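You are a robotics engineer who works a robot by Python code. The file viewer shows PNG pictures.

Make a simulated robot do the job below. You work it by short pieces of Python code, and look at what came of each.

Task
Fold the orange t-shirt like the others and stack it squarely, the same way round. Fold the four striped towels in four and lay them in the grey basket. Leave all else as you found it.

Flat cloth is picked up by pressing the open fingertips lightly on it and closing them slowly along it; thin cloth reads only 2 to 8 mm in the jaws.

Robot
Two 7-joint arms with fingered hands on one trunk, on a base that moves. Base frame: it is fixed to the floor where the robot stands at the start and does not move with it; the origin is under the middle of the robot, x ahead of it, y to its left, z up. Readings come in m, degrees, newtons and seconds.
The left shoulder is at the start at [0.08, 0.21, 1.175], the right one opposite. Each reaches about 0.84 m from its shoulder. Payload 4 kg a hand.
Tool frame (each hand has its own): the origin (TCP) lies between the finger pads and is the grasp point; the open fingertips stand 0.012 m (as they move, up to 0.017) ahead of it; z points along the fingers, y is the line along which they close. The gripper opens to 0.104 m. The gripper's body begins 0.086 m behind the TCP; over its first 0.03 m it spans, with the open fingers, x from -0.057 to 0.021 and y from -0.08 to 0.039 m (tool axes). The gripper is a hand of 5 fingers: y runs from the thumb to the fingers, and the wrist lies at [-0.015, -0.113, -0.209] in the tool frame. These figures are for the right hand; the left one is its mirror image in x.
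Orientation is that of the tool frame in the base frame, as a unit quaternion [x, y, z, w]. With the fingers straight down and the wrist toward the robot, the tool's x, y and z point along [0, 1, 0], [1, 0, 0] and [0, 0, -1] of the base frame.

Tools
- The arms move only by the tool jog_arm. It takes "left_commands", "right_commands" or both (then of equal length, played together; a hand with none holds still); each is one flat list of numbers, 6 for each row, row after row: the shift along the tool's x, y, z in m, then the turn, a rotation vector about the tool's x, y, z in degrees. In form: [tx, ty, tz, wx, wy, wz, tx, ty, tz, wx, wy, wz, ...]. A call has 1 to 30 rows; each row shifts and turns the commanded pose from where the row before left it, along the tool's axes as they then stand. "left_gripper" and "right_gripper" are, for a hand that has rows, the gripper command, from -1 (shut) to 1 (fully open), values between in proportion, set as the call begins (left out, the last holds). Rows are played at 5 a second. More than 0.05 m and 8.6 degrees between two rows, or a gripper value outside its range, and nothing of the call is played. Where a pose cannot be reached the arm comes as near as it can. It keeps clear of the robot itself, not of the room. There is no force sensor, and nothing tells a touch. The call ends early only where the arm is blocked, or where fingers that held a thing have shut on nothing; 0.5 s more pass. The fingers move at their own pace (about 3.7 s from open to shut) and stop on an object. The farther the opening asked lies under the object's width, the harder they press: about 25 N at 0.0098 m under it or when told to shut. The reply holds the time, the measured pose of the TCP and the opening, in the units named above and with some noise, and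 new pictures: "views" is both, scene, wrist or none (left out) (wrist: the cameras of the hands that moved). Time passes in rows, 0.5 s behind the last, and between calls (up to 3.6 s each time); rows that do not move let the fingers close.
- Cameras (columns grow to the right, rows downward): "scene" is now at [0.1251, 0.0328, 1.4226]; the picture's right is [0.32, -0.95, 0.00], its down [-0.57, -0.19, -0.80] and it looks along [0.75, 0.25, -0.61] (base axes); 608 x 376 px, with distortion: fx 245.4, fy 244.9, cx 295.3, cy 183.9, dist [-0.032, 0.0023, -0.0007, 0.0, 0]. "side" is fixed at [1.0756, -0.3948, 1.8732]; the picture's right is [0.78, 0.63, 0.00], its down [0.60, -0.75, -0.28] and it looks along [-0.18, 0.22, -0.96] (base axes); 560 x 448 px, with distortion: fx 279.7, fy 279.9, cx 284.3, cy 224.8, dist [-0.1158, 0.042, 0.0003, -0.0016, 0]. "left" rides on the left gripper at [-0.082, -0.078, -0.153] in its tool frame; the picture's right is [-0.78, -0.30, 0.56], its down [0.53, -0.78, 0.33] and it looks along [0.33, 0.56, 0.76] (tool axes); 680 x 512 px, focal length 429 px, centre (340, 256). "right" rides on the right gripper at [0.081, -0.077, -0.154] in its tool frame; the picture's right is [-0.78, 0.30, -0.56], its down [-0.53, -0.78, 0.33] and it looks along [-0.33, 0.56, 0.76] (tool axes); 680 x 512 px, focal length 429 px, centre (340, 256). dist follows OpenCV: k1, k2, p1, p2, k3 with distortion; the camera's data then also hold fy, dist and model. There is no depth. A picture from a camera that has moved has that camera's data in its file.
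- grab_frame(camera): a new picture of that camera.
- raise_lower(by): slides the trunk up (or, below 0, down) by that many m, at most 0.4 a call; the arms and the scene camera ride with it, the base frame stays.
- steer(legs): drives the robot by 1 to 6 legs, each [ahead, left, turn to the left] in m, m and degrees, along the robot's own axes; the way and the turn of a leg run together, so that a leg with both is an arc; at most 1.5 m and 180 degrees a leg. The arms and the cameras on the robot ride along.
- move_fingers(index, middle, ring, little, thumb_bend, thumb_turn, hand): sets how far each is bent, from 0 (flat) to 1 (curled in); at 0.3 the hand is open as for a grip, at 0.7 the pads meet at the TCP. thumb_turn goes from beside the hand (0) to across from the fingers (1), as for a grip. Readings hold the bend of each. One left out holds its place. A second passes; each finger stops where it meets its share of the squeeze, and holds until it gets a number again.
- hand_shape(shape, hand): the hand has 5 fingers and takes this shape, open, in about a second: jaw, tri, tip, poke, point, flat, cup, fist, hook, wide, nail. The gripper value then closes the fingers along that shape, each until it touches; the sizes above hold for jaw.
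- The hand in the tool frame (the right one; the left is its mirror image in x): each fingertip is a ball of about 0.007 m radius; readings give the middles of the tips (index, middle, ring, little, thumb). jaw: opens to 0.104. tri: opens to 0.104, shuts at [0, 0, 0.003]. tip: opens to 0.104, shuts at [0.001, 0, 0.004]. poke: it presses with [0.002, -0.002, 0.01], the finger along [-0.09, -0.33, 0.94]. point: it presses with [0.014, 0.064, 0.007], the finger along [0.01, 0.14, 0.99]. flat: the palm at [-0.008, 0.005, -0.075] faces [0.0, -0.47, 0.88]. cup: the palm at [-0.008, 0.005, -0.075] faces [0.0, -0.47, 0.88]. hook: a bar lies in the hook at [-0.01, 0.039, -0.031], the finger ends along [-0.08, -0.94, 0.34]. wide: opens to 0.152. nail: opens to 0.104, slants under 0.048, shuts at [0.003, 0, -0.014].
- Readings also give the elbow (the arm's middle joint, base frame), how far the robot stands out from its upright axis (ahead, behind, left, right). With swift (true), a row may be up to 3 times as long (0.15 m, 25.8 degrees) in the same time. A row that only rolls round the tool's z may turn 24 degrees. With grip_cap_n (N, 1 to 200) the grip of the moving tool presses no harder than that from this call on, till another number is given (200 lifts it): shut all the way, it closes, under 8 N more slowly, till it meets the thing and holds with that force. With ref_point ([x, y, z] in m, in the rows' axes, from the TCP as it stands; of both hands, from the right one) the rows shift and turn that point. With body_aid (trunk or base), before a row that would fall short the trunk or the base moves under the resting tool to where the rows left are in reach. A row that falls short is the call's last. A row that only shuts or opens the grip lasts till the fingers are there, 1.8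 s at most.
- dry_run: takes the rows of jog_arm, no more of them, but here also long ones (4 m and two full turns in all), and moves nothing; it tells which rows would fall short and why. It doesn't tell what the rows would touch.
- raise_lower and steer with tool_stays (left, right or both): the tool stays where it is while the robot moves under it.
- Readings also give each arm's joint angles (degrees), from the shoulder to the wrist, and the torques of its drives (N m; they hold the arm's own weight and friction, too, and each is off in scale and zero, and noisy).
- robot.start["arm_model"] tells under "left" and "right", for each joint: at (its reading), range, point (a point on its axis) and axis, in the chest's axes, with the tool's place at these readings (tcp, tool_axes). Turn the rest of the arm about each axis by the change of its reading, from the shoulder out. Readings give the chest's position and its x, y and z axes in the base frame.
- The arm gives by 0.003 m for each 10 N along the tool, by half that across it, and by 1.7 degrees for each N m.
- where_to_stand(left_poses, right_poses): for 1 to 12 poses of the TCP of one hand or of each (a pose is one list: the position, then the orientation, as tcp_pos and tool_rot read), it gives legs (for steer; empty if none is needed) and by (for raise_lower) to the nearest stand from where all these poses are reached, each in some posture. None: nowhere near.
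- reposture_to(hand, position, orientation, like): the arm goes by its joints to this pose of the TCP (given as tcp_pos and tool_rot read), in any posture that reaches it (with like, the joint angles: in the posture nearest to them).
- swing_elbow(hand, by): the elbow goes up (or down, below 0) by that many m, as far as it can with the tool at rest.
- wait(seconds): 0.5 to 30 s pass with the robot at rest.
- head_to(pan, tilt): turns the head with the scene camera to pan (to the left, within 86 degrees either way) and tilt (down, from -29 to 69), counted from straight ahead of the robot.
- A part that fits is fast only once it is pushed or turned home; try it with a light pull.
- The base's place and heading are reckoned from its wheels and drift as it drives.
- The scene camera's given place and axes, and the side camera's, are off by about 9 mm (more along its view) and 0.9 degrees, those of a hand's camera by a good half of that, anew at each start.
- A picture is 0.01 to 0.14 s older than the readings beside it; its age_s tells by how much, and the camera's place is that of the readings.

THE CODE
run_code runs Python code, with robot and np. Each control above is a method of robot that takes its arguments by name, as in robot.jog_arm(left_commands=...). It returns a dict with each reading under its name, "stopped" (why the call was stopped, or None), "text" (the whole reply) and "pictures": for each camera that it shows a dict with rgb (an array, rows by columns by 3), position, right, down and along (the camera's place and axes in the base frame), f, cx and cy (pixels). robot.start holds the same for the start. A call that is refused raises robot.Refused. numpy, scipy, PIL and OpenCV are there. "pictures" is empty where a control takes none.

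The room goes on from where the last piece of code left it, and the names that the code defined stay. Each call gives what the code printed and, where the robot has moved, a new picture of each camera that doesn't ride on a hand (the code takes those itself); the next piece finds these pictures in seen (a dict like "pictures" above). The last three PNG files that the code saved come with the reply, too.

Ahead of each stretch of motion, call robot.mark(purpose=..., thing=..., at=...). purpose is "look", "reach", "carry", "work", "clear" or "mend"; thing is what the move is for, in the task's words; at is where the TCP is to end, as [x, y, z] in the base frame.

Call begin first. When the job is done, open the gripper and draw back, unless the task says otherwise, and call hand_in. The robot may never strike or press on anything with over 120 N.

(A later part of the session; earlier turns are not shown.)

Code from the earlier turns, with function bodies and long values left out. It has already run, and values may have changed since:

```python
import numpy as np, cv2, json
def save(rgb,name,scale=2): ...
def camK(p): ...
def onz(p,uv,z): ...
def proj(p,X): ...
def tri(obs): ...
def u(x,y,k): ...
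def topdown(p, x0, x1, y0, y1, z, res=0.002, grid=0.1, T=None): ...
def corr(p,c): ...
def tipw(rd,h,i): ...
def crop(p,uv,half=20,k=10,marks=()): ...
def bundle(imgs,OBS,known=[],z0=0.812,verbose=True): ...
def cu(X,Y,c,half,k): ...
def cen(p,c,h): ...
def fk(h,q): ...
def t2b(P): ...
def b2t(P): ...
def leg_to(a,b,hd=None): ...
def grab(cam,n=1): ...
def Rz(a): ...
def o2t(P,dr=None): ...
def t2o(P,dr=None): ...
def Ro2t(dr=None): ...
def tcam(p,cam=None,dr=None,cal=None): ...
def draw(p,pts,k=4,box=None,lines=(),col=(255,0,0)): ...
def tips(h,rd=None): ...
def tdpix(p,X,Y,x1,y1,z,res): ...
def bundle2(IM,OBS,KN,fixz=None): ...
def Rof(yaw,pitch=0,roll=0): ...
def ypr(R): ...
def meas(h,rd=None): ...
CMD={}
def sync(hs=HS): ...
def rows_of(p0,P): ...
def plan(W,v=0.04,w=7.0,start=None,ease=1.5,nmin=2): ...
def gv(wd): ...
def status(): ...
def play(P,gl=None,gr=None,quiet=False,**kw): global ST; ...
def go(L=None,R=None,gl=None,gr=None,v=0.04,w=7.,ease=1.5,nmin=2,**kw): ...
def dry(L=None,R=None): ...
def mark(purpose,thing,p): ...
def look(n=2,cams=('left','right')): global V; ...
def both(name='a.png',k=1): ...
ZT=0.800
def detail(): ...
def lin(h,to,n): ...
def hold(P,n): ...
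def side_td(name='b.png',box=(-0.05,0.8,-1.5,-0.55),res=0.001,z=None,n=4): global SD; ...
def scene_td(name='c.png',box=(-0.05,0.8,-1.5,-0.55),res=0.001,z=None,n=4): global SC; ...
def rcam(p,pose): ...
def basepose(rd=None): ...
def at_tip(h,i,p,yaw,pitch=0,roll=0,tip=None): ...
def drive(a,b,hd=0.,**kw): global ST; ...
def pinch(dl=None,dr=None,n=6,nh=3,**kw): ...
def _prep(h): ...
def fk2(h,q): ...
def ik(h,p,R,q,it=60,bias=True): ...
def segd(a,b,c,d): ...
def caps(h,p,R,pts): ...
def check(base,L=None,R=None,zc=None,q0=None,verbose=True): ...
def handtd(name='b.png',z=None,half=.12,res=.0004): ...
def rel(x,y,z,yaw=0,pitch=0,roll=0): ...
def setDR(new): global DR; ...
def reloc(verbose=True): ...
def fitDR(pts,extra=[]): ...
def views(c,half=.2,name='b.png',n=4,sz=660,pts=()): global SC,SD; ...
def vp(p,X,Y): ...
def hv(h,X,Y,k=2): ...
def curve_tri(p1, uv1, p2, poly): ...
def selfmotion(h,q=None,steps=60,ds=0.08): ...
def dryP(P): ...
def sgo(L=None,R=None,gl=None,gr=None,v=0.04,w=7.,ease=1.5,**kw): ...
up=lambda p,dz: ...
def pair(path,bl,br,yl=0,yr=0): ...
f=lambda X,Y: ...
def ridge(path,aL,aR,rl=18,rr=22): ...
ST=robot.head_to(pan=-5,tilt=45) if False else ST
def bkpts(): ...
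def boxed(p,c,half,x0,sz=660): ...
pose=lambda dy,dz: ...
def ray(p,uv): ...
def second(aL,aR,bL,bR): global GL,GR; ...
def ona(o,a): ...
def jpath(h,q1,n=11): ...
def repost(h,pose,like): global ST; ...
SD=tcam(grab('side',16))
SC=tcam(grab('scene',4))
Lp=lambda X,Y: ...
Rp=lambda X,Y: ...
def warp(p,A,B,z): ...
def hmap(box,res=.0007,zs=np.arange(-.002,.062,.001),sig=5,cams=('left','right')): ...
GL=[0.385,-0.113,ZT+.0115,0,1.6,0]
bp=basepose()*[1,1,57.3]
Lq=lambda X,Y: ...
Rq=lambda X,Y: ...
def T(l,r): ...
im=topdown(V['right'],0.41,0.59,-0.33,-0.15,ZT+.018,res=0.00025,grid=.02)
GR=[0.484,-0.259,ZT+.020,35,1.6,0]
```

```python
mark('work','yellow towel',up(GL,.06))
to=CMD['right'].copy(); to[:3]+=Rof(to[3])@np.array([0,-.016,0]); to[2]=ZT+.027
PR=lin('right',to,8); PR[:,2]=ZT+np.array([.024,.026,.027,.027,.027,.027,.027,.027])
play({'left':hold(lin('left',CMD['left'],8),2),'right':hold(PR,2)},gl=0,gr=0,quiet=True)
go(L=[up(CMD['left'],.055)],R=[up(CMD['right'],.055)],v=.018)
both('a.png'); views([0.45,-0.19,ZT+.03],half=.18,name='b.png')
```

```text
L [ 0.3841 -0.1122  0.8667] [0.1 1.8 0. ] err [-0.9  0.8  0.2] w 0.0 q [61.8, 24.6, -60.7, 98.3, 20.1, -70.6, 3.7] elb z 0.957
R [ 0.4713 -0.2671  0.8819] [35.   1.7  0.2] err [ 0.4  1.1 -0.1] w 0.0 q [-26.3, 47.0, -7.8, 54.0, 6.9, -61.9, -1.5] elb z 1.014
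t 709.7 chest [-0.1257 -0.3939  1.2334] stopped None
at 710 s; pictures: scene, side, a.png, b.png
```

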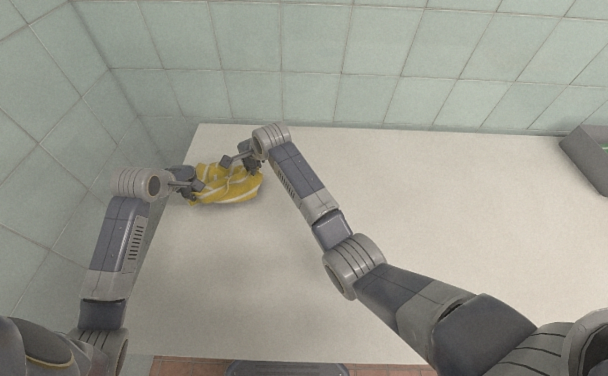

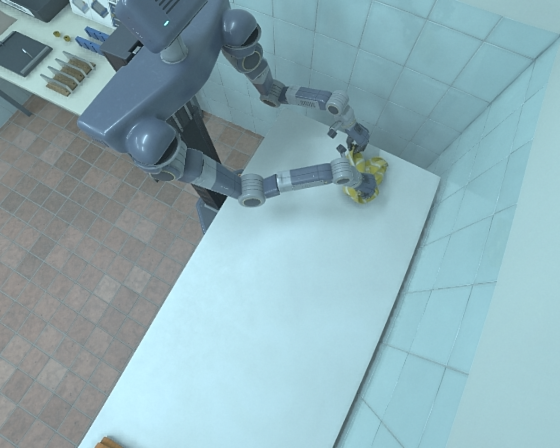

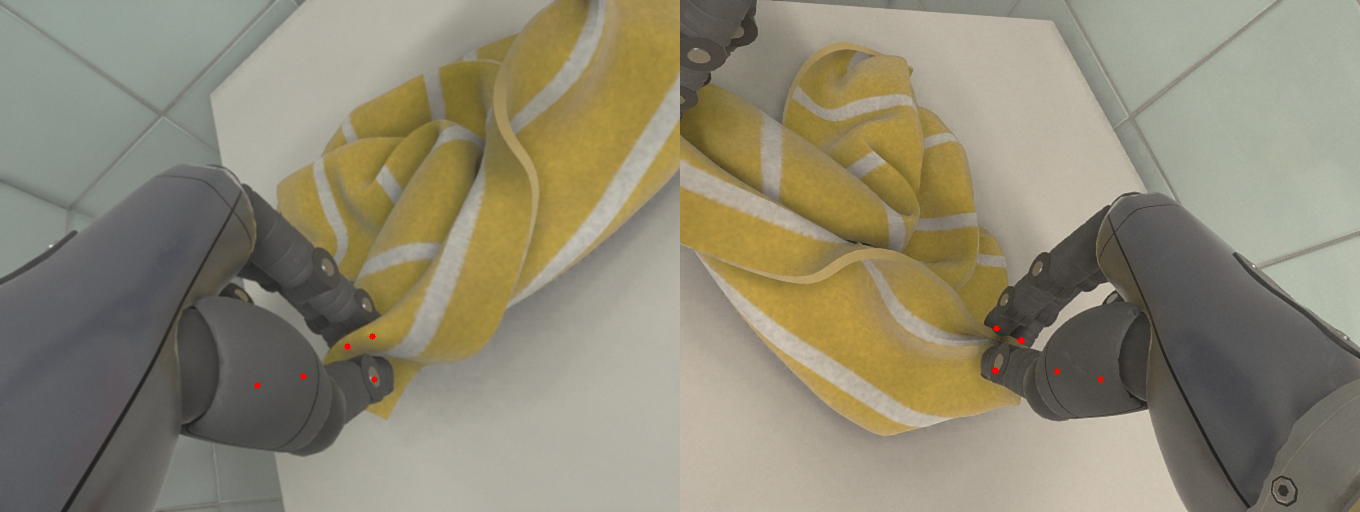

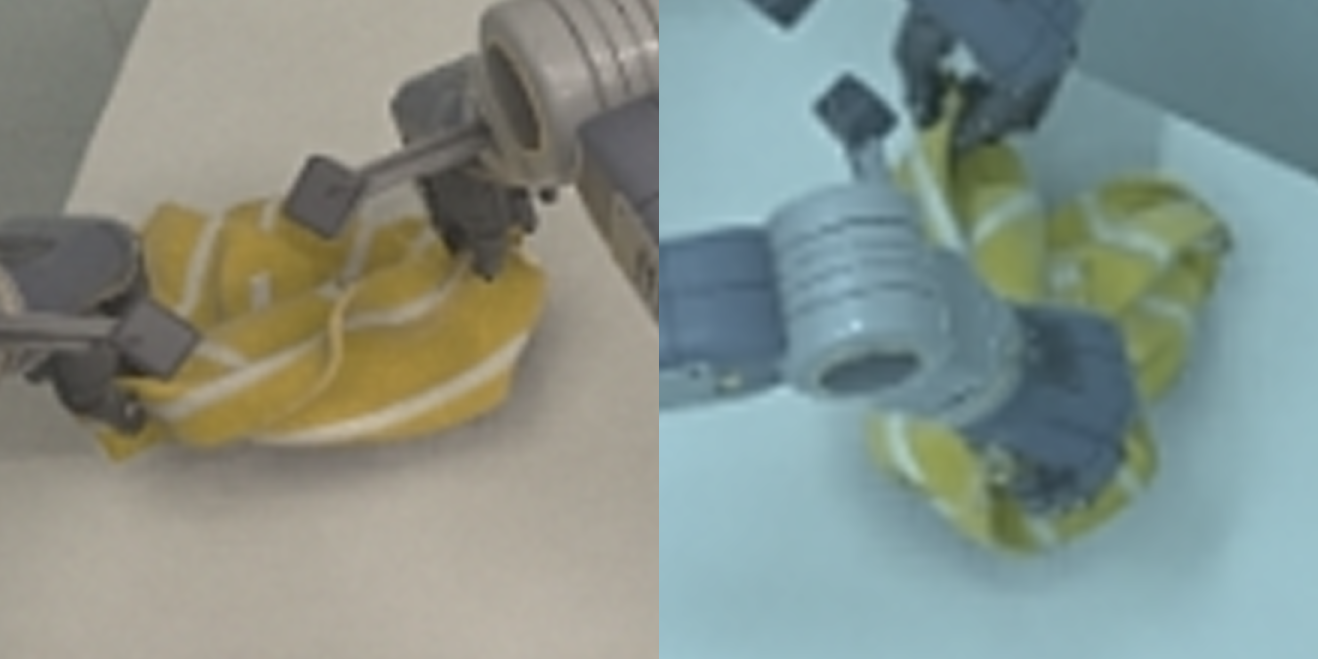

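```python
WL=[[0.41,-0.14,ZT+.20,0,10,0],[0.48,-0.22,ZT+.35,0,22,0],[0.585,-0.29,ZT+.435,0,32,0]]
WR=[[0.47,-0.335,ZT+.205,18,10,0],[0.495,-0.435,ZT+.35,5,22,0],[0.585,-0.508,ZT+.435,0,32,0]]
check(bp,L=WL,R=WR)
mark('work','yellow towel',WL[-1])
sgo(L=WL,R=WR,v=[.03,.035,.03])
both('a.png'); views([0.585,-0.40,ZT+.22],half=.3,name='b.png')
```

```text
0 l err 0.000 lim j6  29 d 0.32 elbz 0.97 body 0.25 | r err 0.000 lim j6  37 d 0.44 elbz 1.01 body 0.31 | gap 0.030
1 l err 0.000 lim j6  25 d 0.36 elbz 1.05 body 0.27 | r err 0.000 lim j6  29 d 0.39 elbz 1.05 body 0.29 | gap 0.015
2 l err 0.000 lim j6  40 d 0.45 elbz 1.11 body 0.36 | r err 0.000 lim j6  41 d 0.45 elbz 1.10 body 0.35 | gap 0.006
L [ 0.5843 -0.2884  1.2342] [-0.2 31.7  0.2] err [-0.7  1.6 -0.8] w 0.0 q [13.3, 78.3, -44.0, 75.3, 16.9, -73.6, 35.3] elb z 1.158
R [ 0.5845 -0.5067  1.2353] [-0.2 32.1 -0.1] err [-0.5  1.3  0.3] w 0.0 q [-9.4, 67.1, -1.4, 77.5, -10.1, -76.0, 7.5] elb z 1.098
t 714.4 chest [-0.1244 -0.3948  1.233 ] stopped None
at 721 s; pictures: scene, side, a.png, b.png
```

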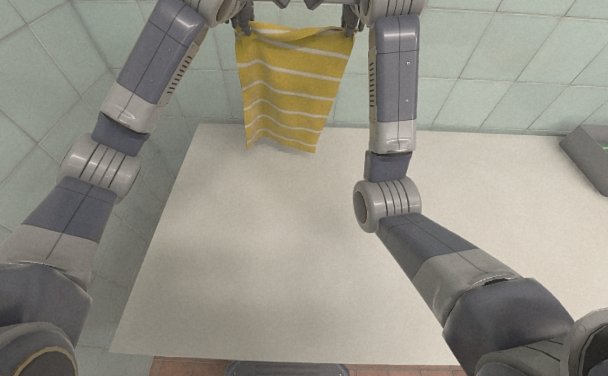

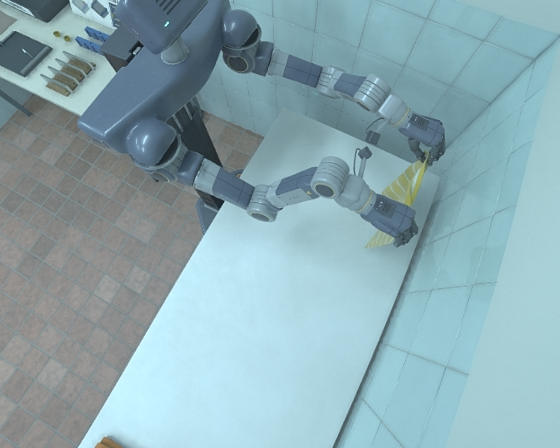

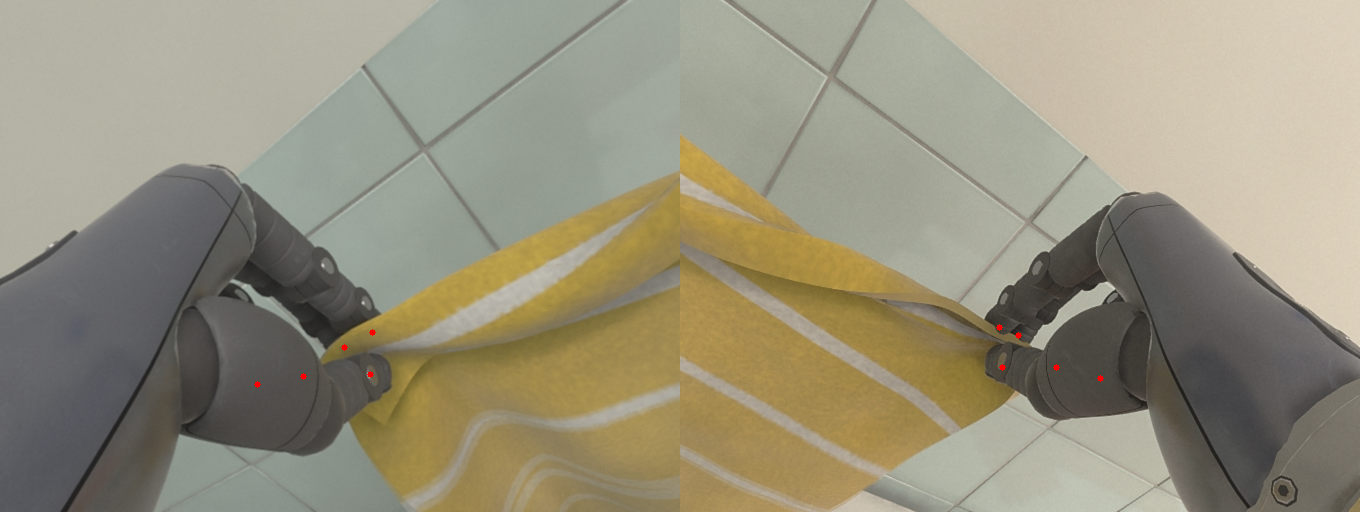

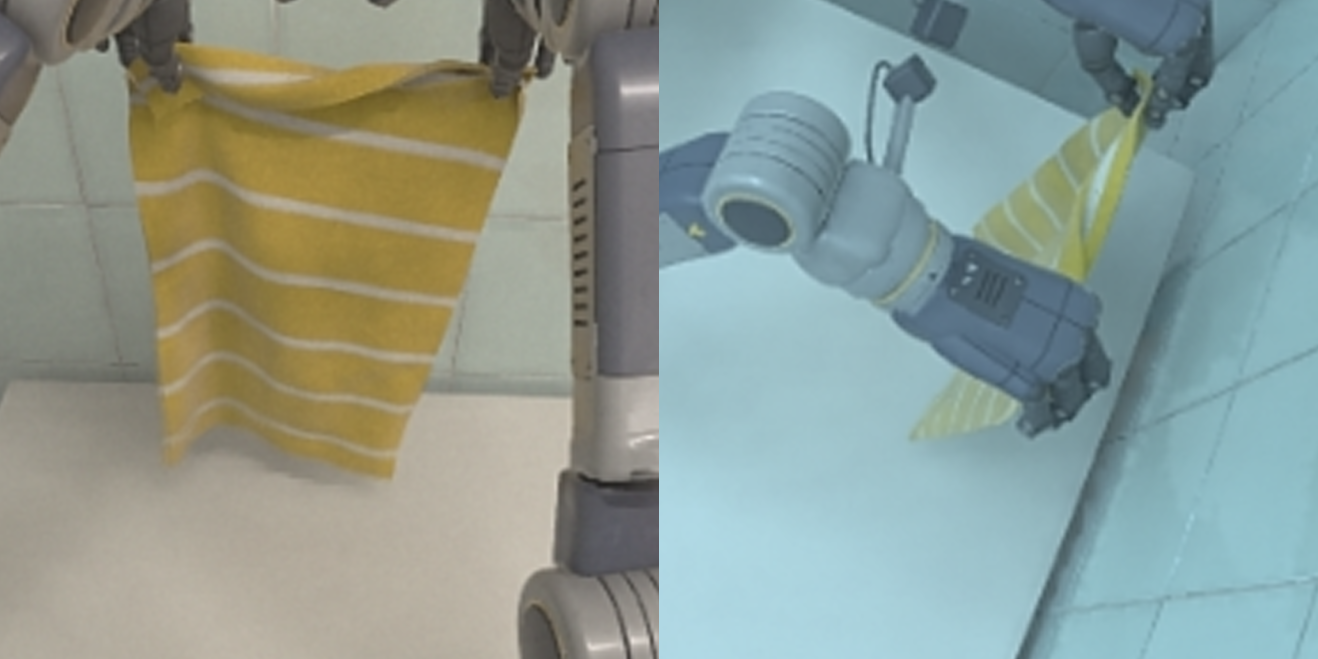

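```python
for n,s,d in [('right bottom',(392,478),(910,437)),('left bottom',(170,468),(972,232))]:
    X,e=tri([vp(SC,*s),vp(SD,*d)]); print(n,(X-[0,0,ZT]).round(3),e)
for X,Y in [(135,188),(500,163),(470,237),(155,267),(165,440),(395,457)]:
    print((X,Y),ona(vp(SC,X,Y),0.59))
```

```text
right bottom [ 0.584 -0.463  0.047] [0.0019, 0.0019]
left bottom [ 0.556 -0.243  0.08 ] [0.0004, 0.0004]
(135, 188) [ 0.59  -0.248  0.342]
(500, 163) [ 0.59  -0.519  0.369]
(470, 237) [ 0.59  -0.506  0.31 ]
(155, 267) [ 0.59  -0.254  0.277]
(165, 440) [ 0.59  -0.234  0.084]
(395, 457) [ 0.59  -0.466  0.07 ]
at 721 s; pictures: none, as the robot has not moved
```

```python
bl,br=-0.287,-0.510
pr=[(0.64,.41,33),(0.56,.372,29),(0.43,.255,20),(0.32,.145,10),(0.215,.036,2)]
off=[(0,-.028),(0.003,-.028),(0.008,-.026),(0.016,-.018),(0.028,0)]
WR=[[a,br,ZT+z,0,p,0] for a,z,p in pr]; WL=[[a+da,bl,ZT+z+dz,0,p,0] for (a,z,p),(da,dz) in zip(pr,off)]
check(bp,L=WL,R=WR)
mark('work','yellow towel',WL[-1])
sgo(L=WL,R=WR,v=[.018,.03,.04,.04,.035])
both('a.png'); views([0.42,-0.40,ZT],half=.3,name='b.png')
```

```text
0 l err 0.000 lim j6  55 d 0.49 elbz 1.10 body 0.40 | r err 0.000 lim j6  53 d 0.49 elbz 1.11 body 0.40 | gap 0.017
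1 l err 0.000 lim j6  43 d 0.42 elbz 1.04 body 0.34 | r err 0.000 lim j6  40 d 0.42 elbz 1.05 body 0.33 | gap 0.017
2 l err 0.000 lim j6  36 d 0.33 elbz 0.96 body 0.24 | r err 0.000 lim j6  30 d 0.31 elbz 0.97 body 0.23 | gap 0.017
3 l err 0.000 lim j4  30 d 0.28 elbz 0.93 body 0.20 | r err 0.000 lim j4  25 d 0.25 elbz 0.93 body 0.17 | gap 0.016
4 l err 0.000 lim j4  29 d 0.27 elbz 0.95 body 0.19 | r err 0.000 lim j4  24 d 0.25 elbz 0.96 body 0.17 | gap 0.017
L [ 0.2415 -0.2868  0.8354] [-0.2  2.  -0.3] err [-1.5  0.2 -0.6] w 0.0 q [84.9, 26.6, -130.6, 118.7, -10.3, -75.3, 52.9] elb z 0.97
R [ 0.2144 -0.5079  0.8361] [ 0.   2.3 -0.1] err [-0.6  2.1  0.1] w 0.0 q [-18.0, -22.3, -8.5, 123.4, -21.1, -66.0, 28.1] elb z 0.963
t 725.8 chest [-0.1273 -0.3948  1.2327] stopped None
at 726 s; pictures: scene, side, a.png, b.png
```

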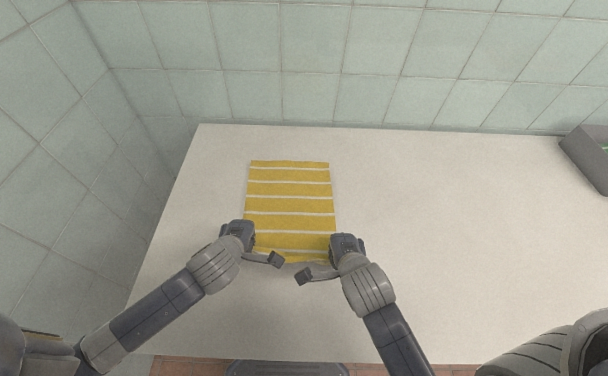

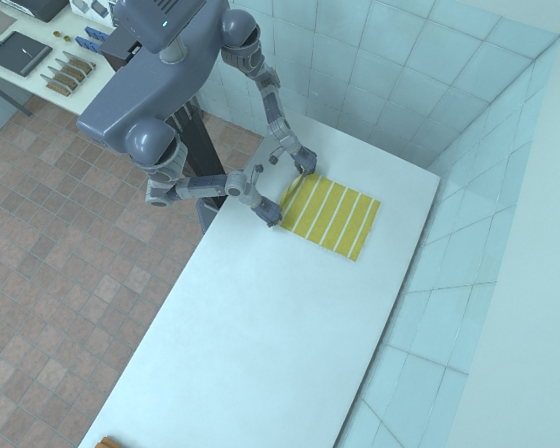

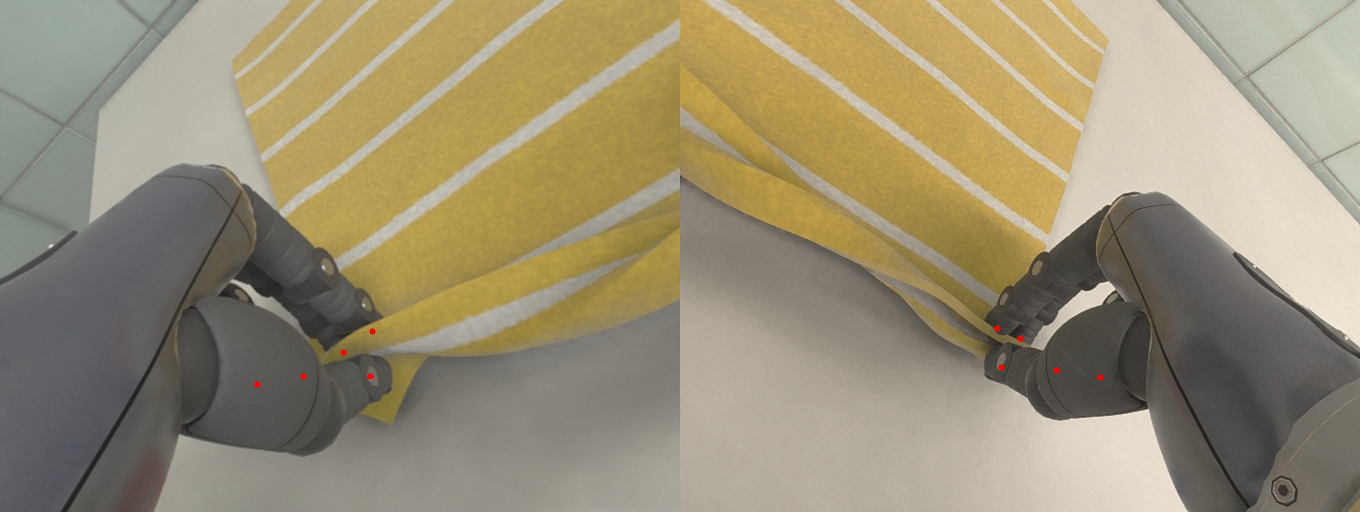

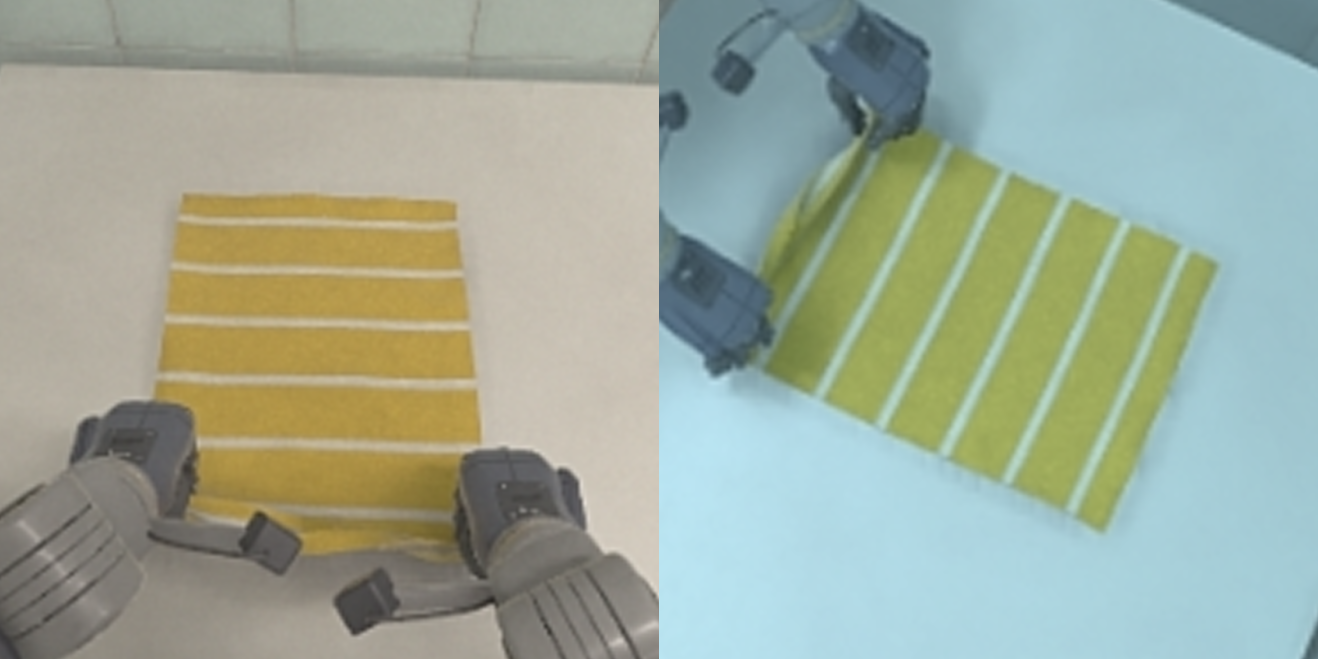

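```python
mark('clear','yellow towel',[0.21,bl,ZT+.085])
WL=[[0.222,bl,ZT+.03,0,-2,0],[0.198,bl,ZT+.03,0,-7,0]]; WR=[[0.195,br,ZT+.03,0,-2,0],[0.172,br,ZT+.03,0,-7,0]]
sgo(L=WL,R=WR,gl=.052,gr=.052,v=.006,quiet=True)
sgo(L=[[0.205,bl,ZT+.07,0,-5,0],[0.25,bl,ZT+.09,0,0,0]],R=[[0.185,br-.005,ZT+.07,0,-5,0],[0.24,br-.015,ZT+.09,0,0,0]],v=.022)
side_td('b.png',box=(0.10,0.70,-0.65,-0.15),res=0.0007,z=ZT+.003,n=6); handtd('a.png',z=ZT+.003,half=.2,res=.0006)
```

```text
L [ 0.2489 -0.2861  0.8901] [ 0.3 -0.2 -0.1] err [-1.1  0.9  0.1] w 0.0512 q [73.6, 19.0, -110.3, 124.2, -5.8, -88.7, 40.5] elb z 0.952
R [ 0.2395 -0.5243  0.8897] [ 0.  -0.1  0.2] err [-0.5  0.7 -0.3] w 0.0517 q [-14.3, -10.4, -4.8, 128.2, -12.4, -82.5, 17.3] elb z 0.942
t 730.2 chest [-0.1274 -0.395   1.2332] stopped None
at 730 s; pictures: scene, side, b.png, a.png
```

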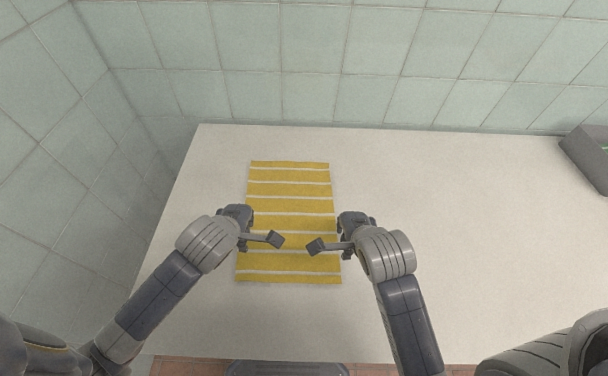

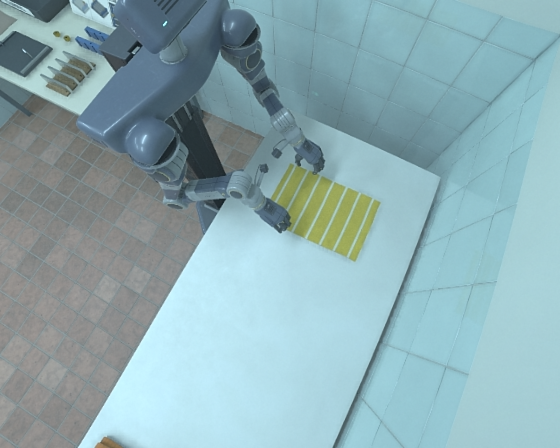

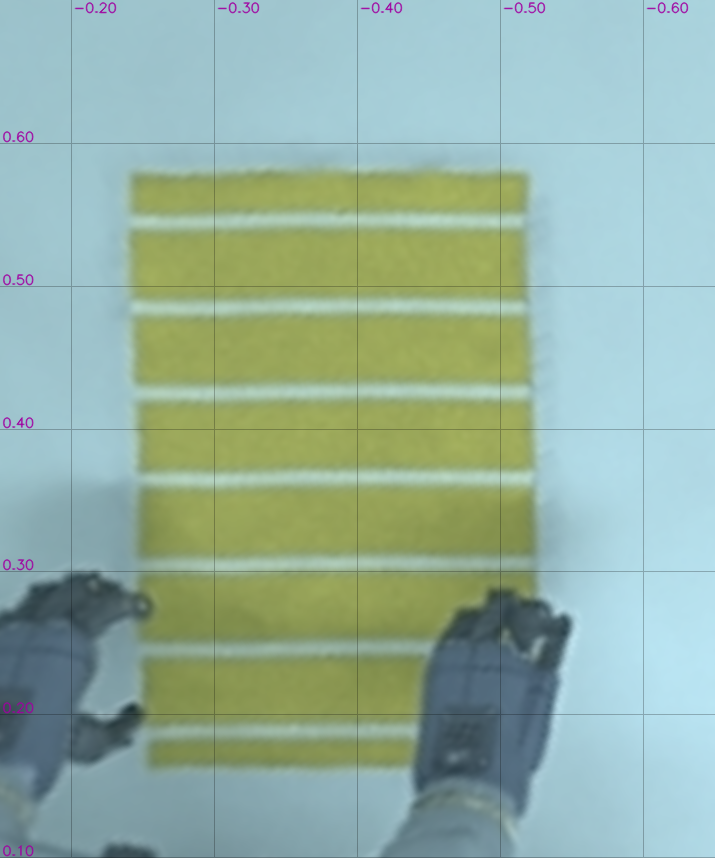

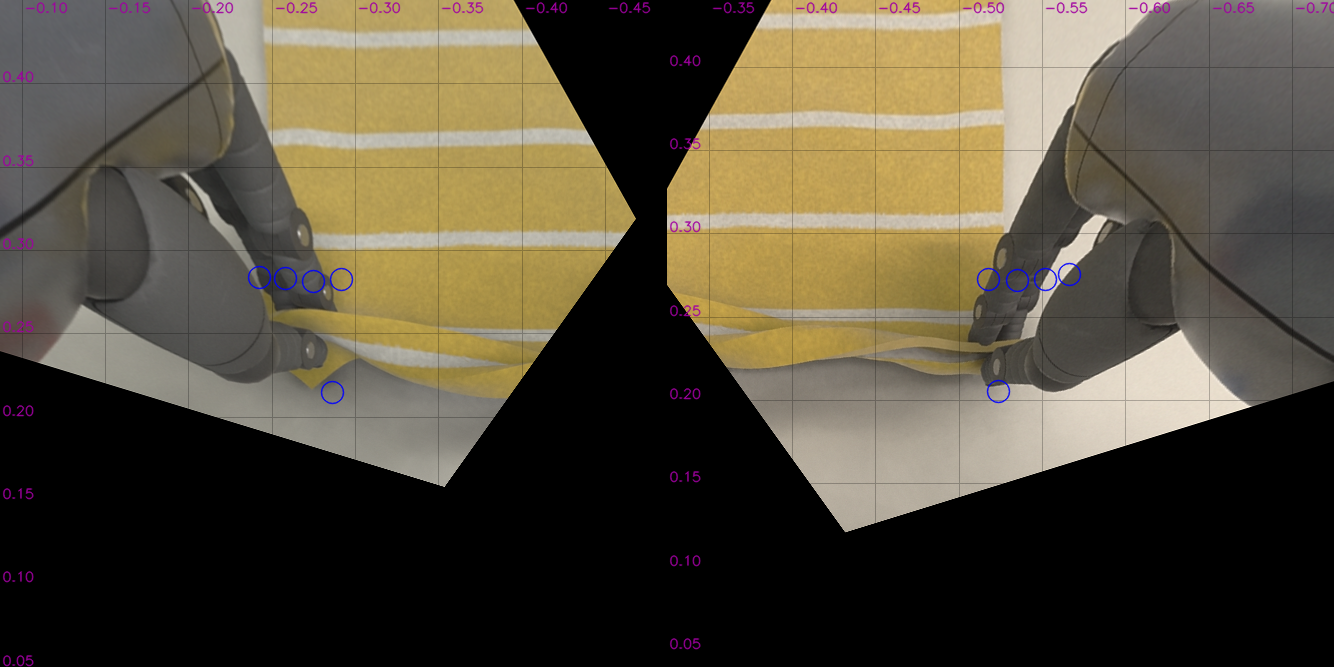

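```python
bl,br=-0.276,-0.497
GL=[0.3705,bl,ZT+.0115,0,1.6,0]; GR=[0.3715,br,ZT+.0115,0,1.6,0]
mark('reach','yellow towel',GL)
sgo(L=[[0.33,bl,ZT+.07,0,1,0],up(GL,.028),GL],R=[[0.325,-0.525,ZT+.07,0,1,0],up(GR,.028),GR],v=[.03,.025,.01])
look(3); handtd('a.png',z=ZT+.003,half=.12,res=.0004)
```

```text
L [ 0.37   -0.2749  0.8144] [0.  1.8 0. ] err [-0.5  1.1  2.9] w 0.052 q [45.6, 22.6, -77.7, 94.8, -0.1, -67.1, 36.9] elb z 0.955
R [ 0.3713 -0.4957  0.8151] [0.1 1.7 0.2] err [-0.2  1.3  3.6] w 0.052 q [-13.3, 8.2, -3.5, 94.9, -11.3, -66.1, 18.9] elb z 0.934
t 732.6 chest [-0.1279 -0.3949  1.2334] stopped None
at 733 s; pictures: scene, side, a.png
```

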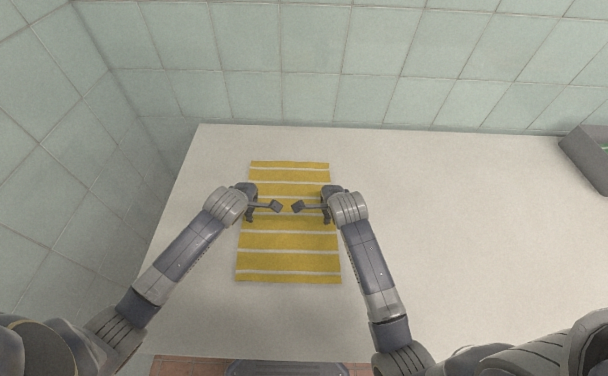

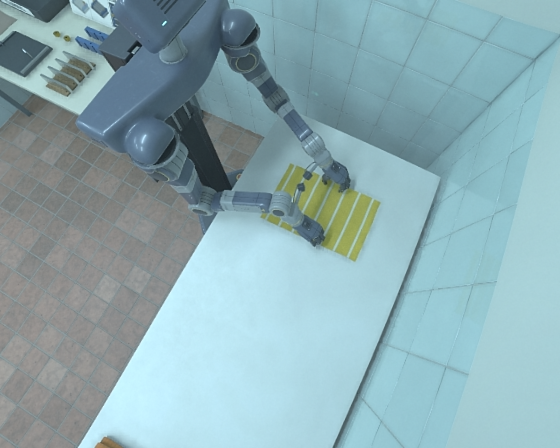

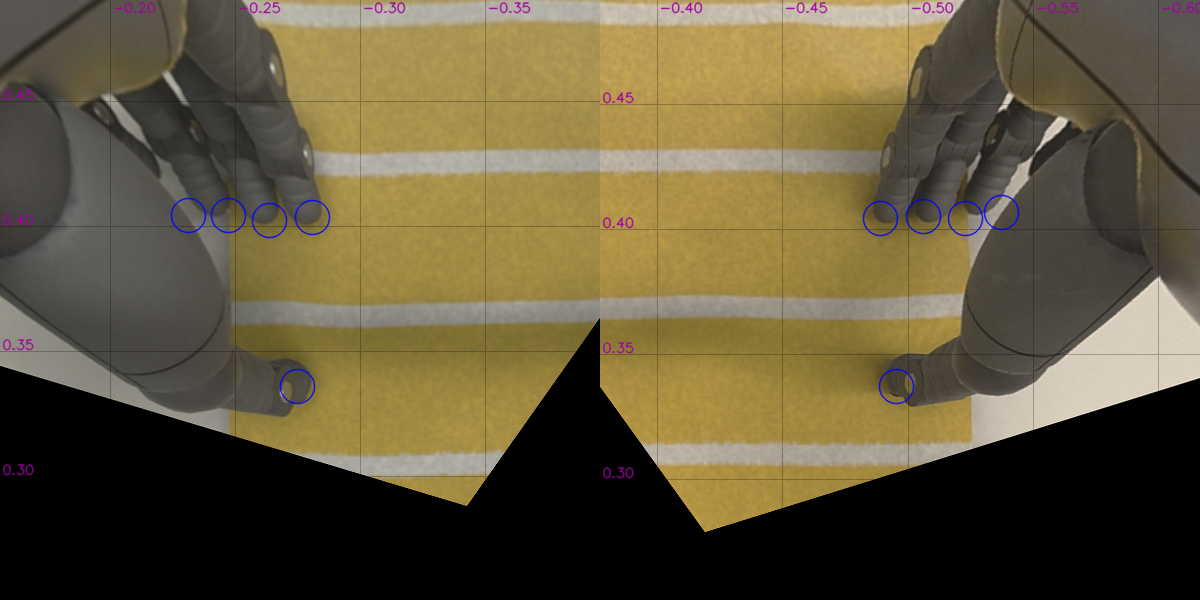

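```python
mark('work','yellow towel',[0.55,bl,ZT+.245])
pinch(0,0,n=8,nh=2,quiet=True)
bl,br=-0.275,-0.498
sgo(**pair([(0.372,.07,2),(0.385,.17,8),(0.43,.24,14),(0.55,.245,20)],bl,br),v=[.018,.028,.03,.025])
both('a.png'); views([0.55,-0.39,ZT+.12],half=.24,name='b.png')
```

```text
L [ 0.549  -0.274   1.0458] [-0.1 19.8  0. ] err [-1.   1.   0.8] w 0.0 q [21.0, 58.5, -53.9, 81.9, 14.2, -69.5, 38.4] elb z 1.067
R [ 0.549  -0.4966  1.0464] [ 0.2 19.9 -0.1] err [-1.   1.4  1.4] w 0.0 q [-10.0, 44.9, -2.5, 82.7, -10.0, -71.7, 11.5] elb z 1.007
t 740.8 chest [-0.1249 -0.3947  1.2339] stopped None
at 744 s; pictures: scene, side, a.png, b.png
```

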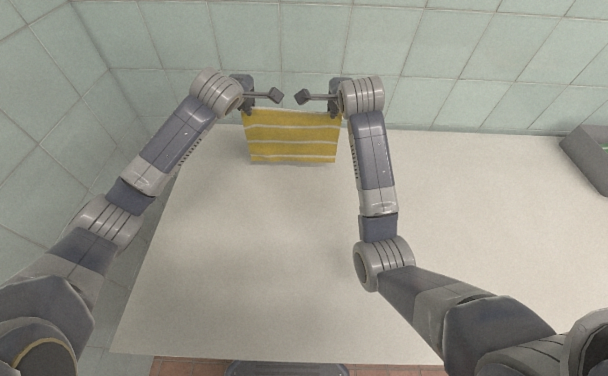

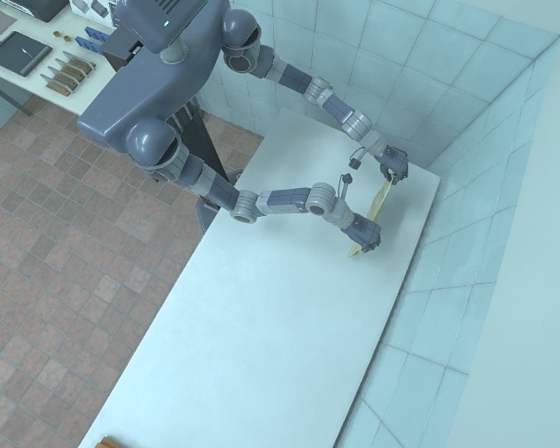

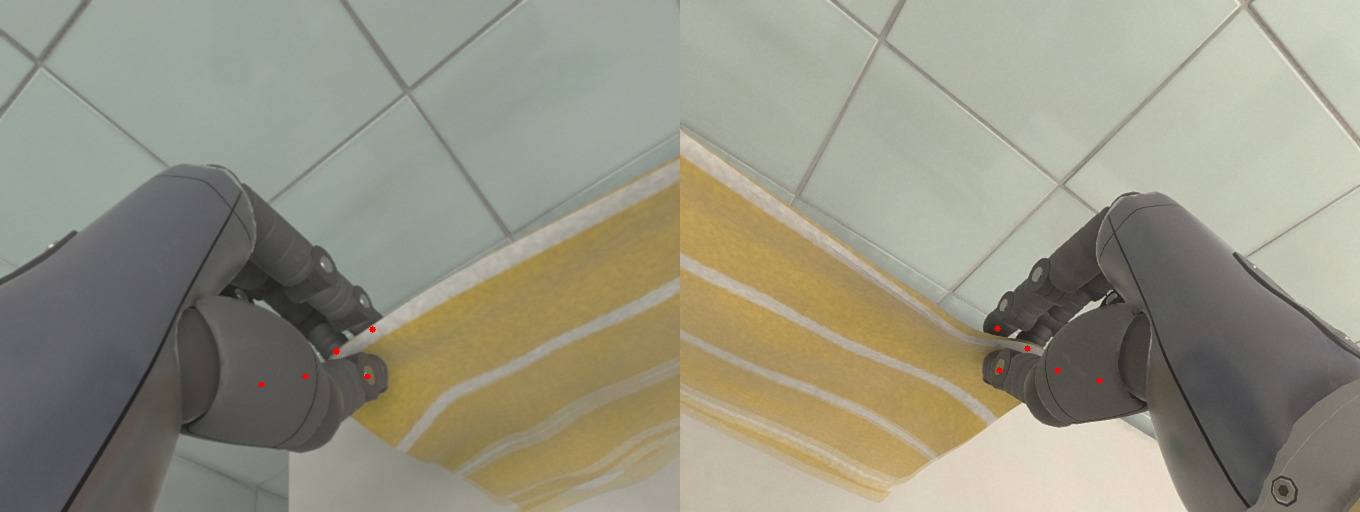

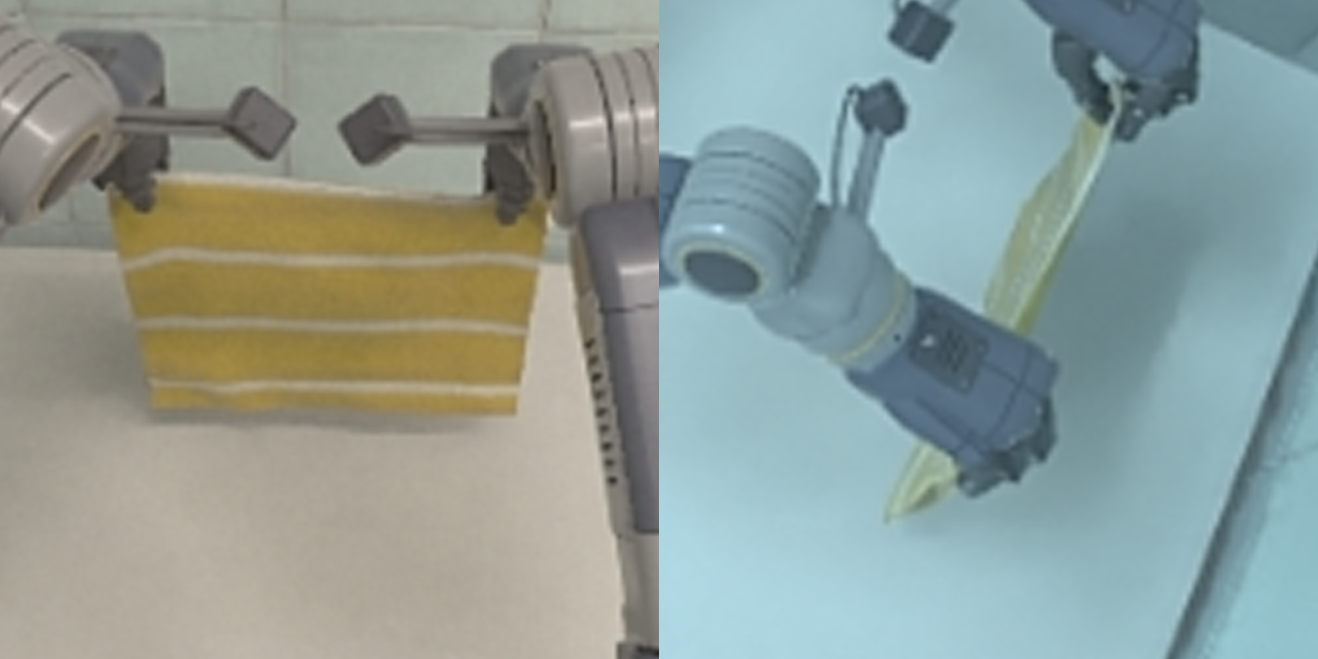

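```python
X,e=tri([vp(SC,515,414),vp(SD,887,522)]); print((X-[0,0,ZT]).round(3),e)
X,e=tri([vp(SC,515,414),(V['right'],(884-680,502))]); print((X-[0,0,ZT]).round(3),e)
for X_,Y_ in [(155,408),(330,412),(515,414)]: print(ona(vp(SC,X_,Y_),0.555))
look(4); save(np.hstack([draw(V['left'],[],3,(440,380,680,512)),draw(V['right'],[],3,(30,380,270,512))]),'a.png',1)
```

```text
[ 0.543 -0.529  0.048] [0.0013, 0.0013]
[ 0.547 -0.534  0.044] [0.0035, 0.0035]
[ 0.555 -0.25   0.028]
[ 0.555 -0.388  0.029]
[ 0.555 -0.533  0.033]
at 744 s; pictures: a.png
```

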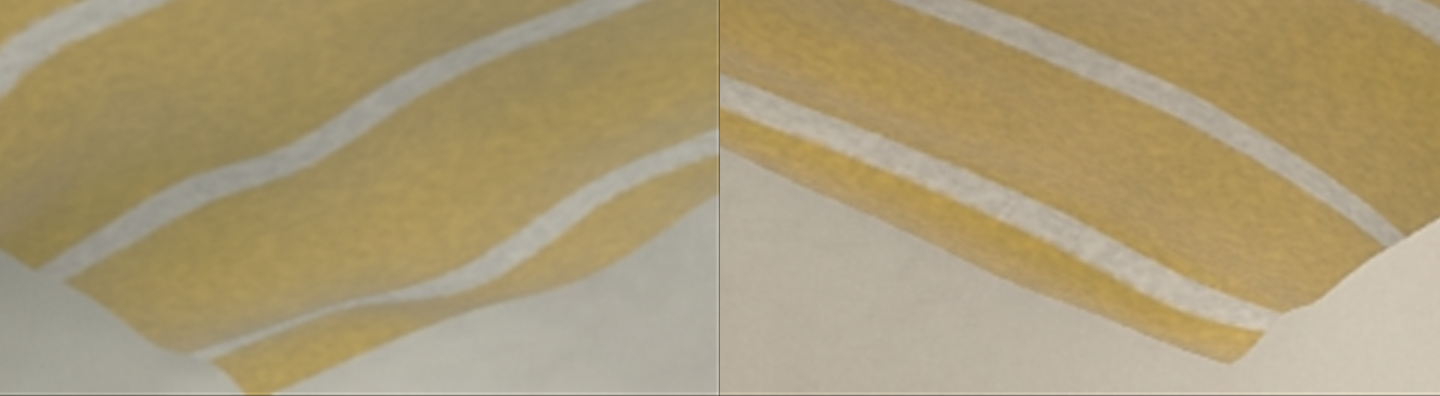

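```python
mark('work','yellow towel',[0.25,bl,ZT+.03])
sgo(**pair([(0.545,.213,20),(0.485,.195,19),(0.405,.168,16)],bl,br),v=[.015,.03,.032])
both('a.png'); views([0.45,-0.39,ZT+.05],half=.24,name='b.png')
```

```text
L [ 0.4047 -0.2742  0.9684] [ 0.  16.1  0.1] err [-0.3  0.8  0.4] w 0.0 q [37.0, 33.9, -67.6, 110.1, 0.5, -78.3, 39.3] elb z 0.98
R [ 0.4041 -0.4967  0.9682] [-0.  16.  -0.1] err [-0.9  1.3  0.2] w 0.0 q [-13.4, 17.3, -4.6, 110.4, -14.4, -76.7, 15.9] elb z 0.94
t 746.2 chest [-0.1258 -0.3948  1.2327] stopped None
at 747 s; pictures: scene, side, a.png, b.png
```

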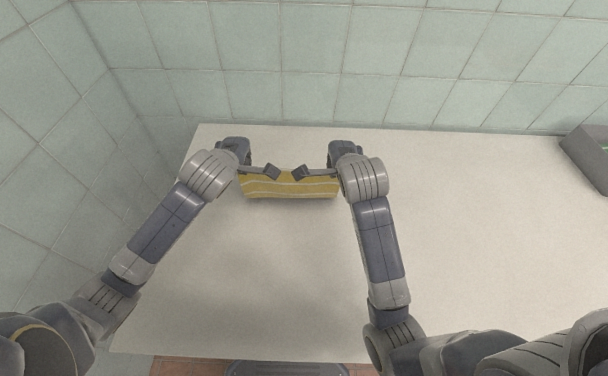

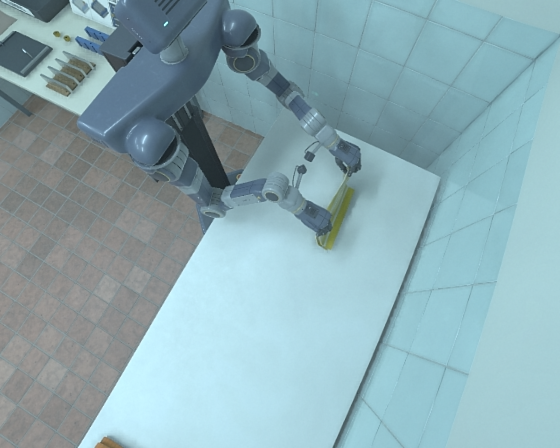

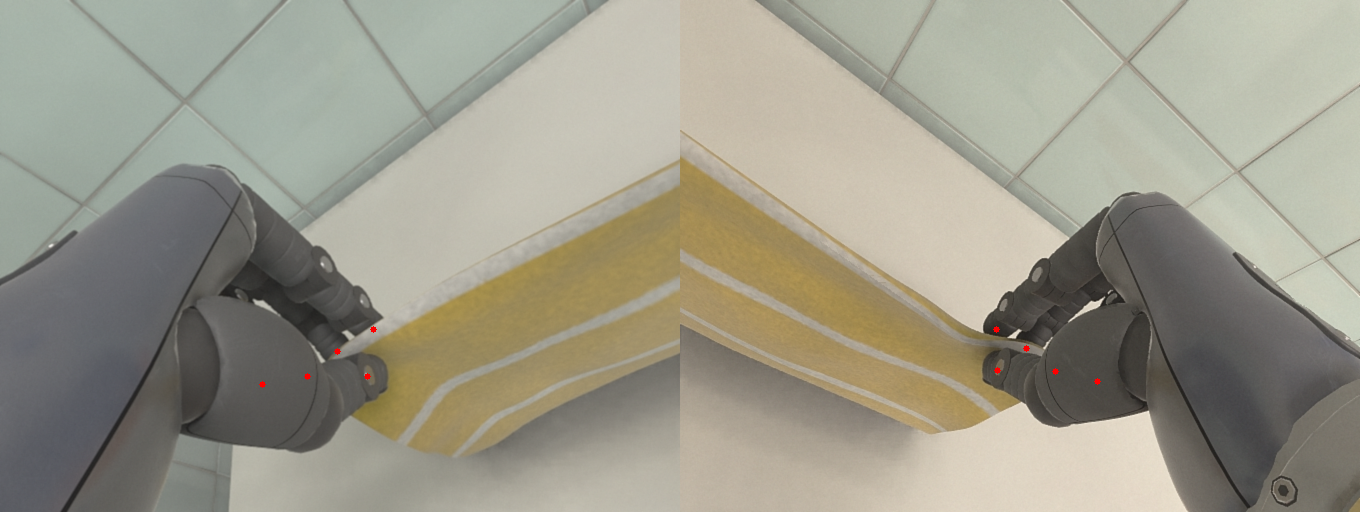

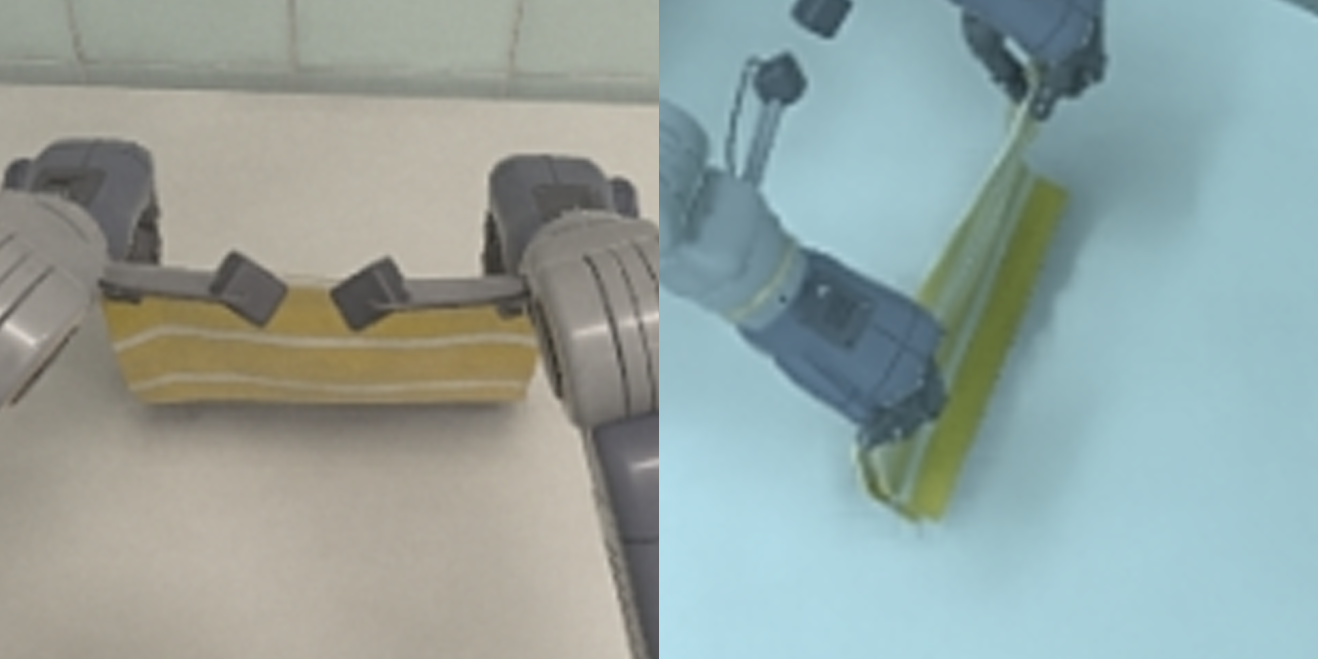

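```python
sgo(**pair([(0.32,.10,9),(0.24,.03,0)],bl,br),v=.032,quiet=True)
mark('clear','yellow towel',[0.21,bl,ZT+.085])
sgo(**pair([(0.22,.03,-4),(0.20,.032,-8)],bl,br),gl=.052,gr=.052,v=.006,quiet=True)
sgo(**pair([(0.21,.085,-4)],bl,br),v=.02)
side_td('b.png',box=(0.10,0.50,-0.62,-0.15),res=0.0006,z=ZT+.006,n=6); look(3); handtd('a.png',z=ZT+.006,half=.22,res=.0006)
```

```text
L [ 0.209  -0.2742  0.8852] [ 0.2 -4.1  0. ] err [-1.   0.8  0.2] w 0.0522 q [82.9, 24.6, -122.3, 129.3, -2.3, -91.4, 45.2] elb z 0.964
R [ 0.2092 -0.497   0.8849] [-0.2 -4.   0.1] err [-0.8  1.  -0.1] w 0.051 q [-17.7, -10.6, -10.9, 128.9, -17.2, -88.6, 24.8] elb z 0.942
t 752.4 chest [-0.1275 -0.3948  1.2326] stopped None
at 752 s; pictures: scene, side, b.png, a.png
```

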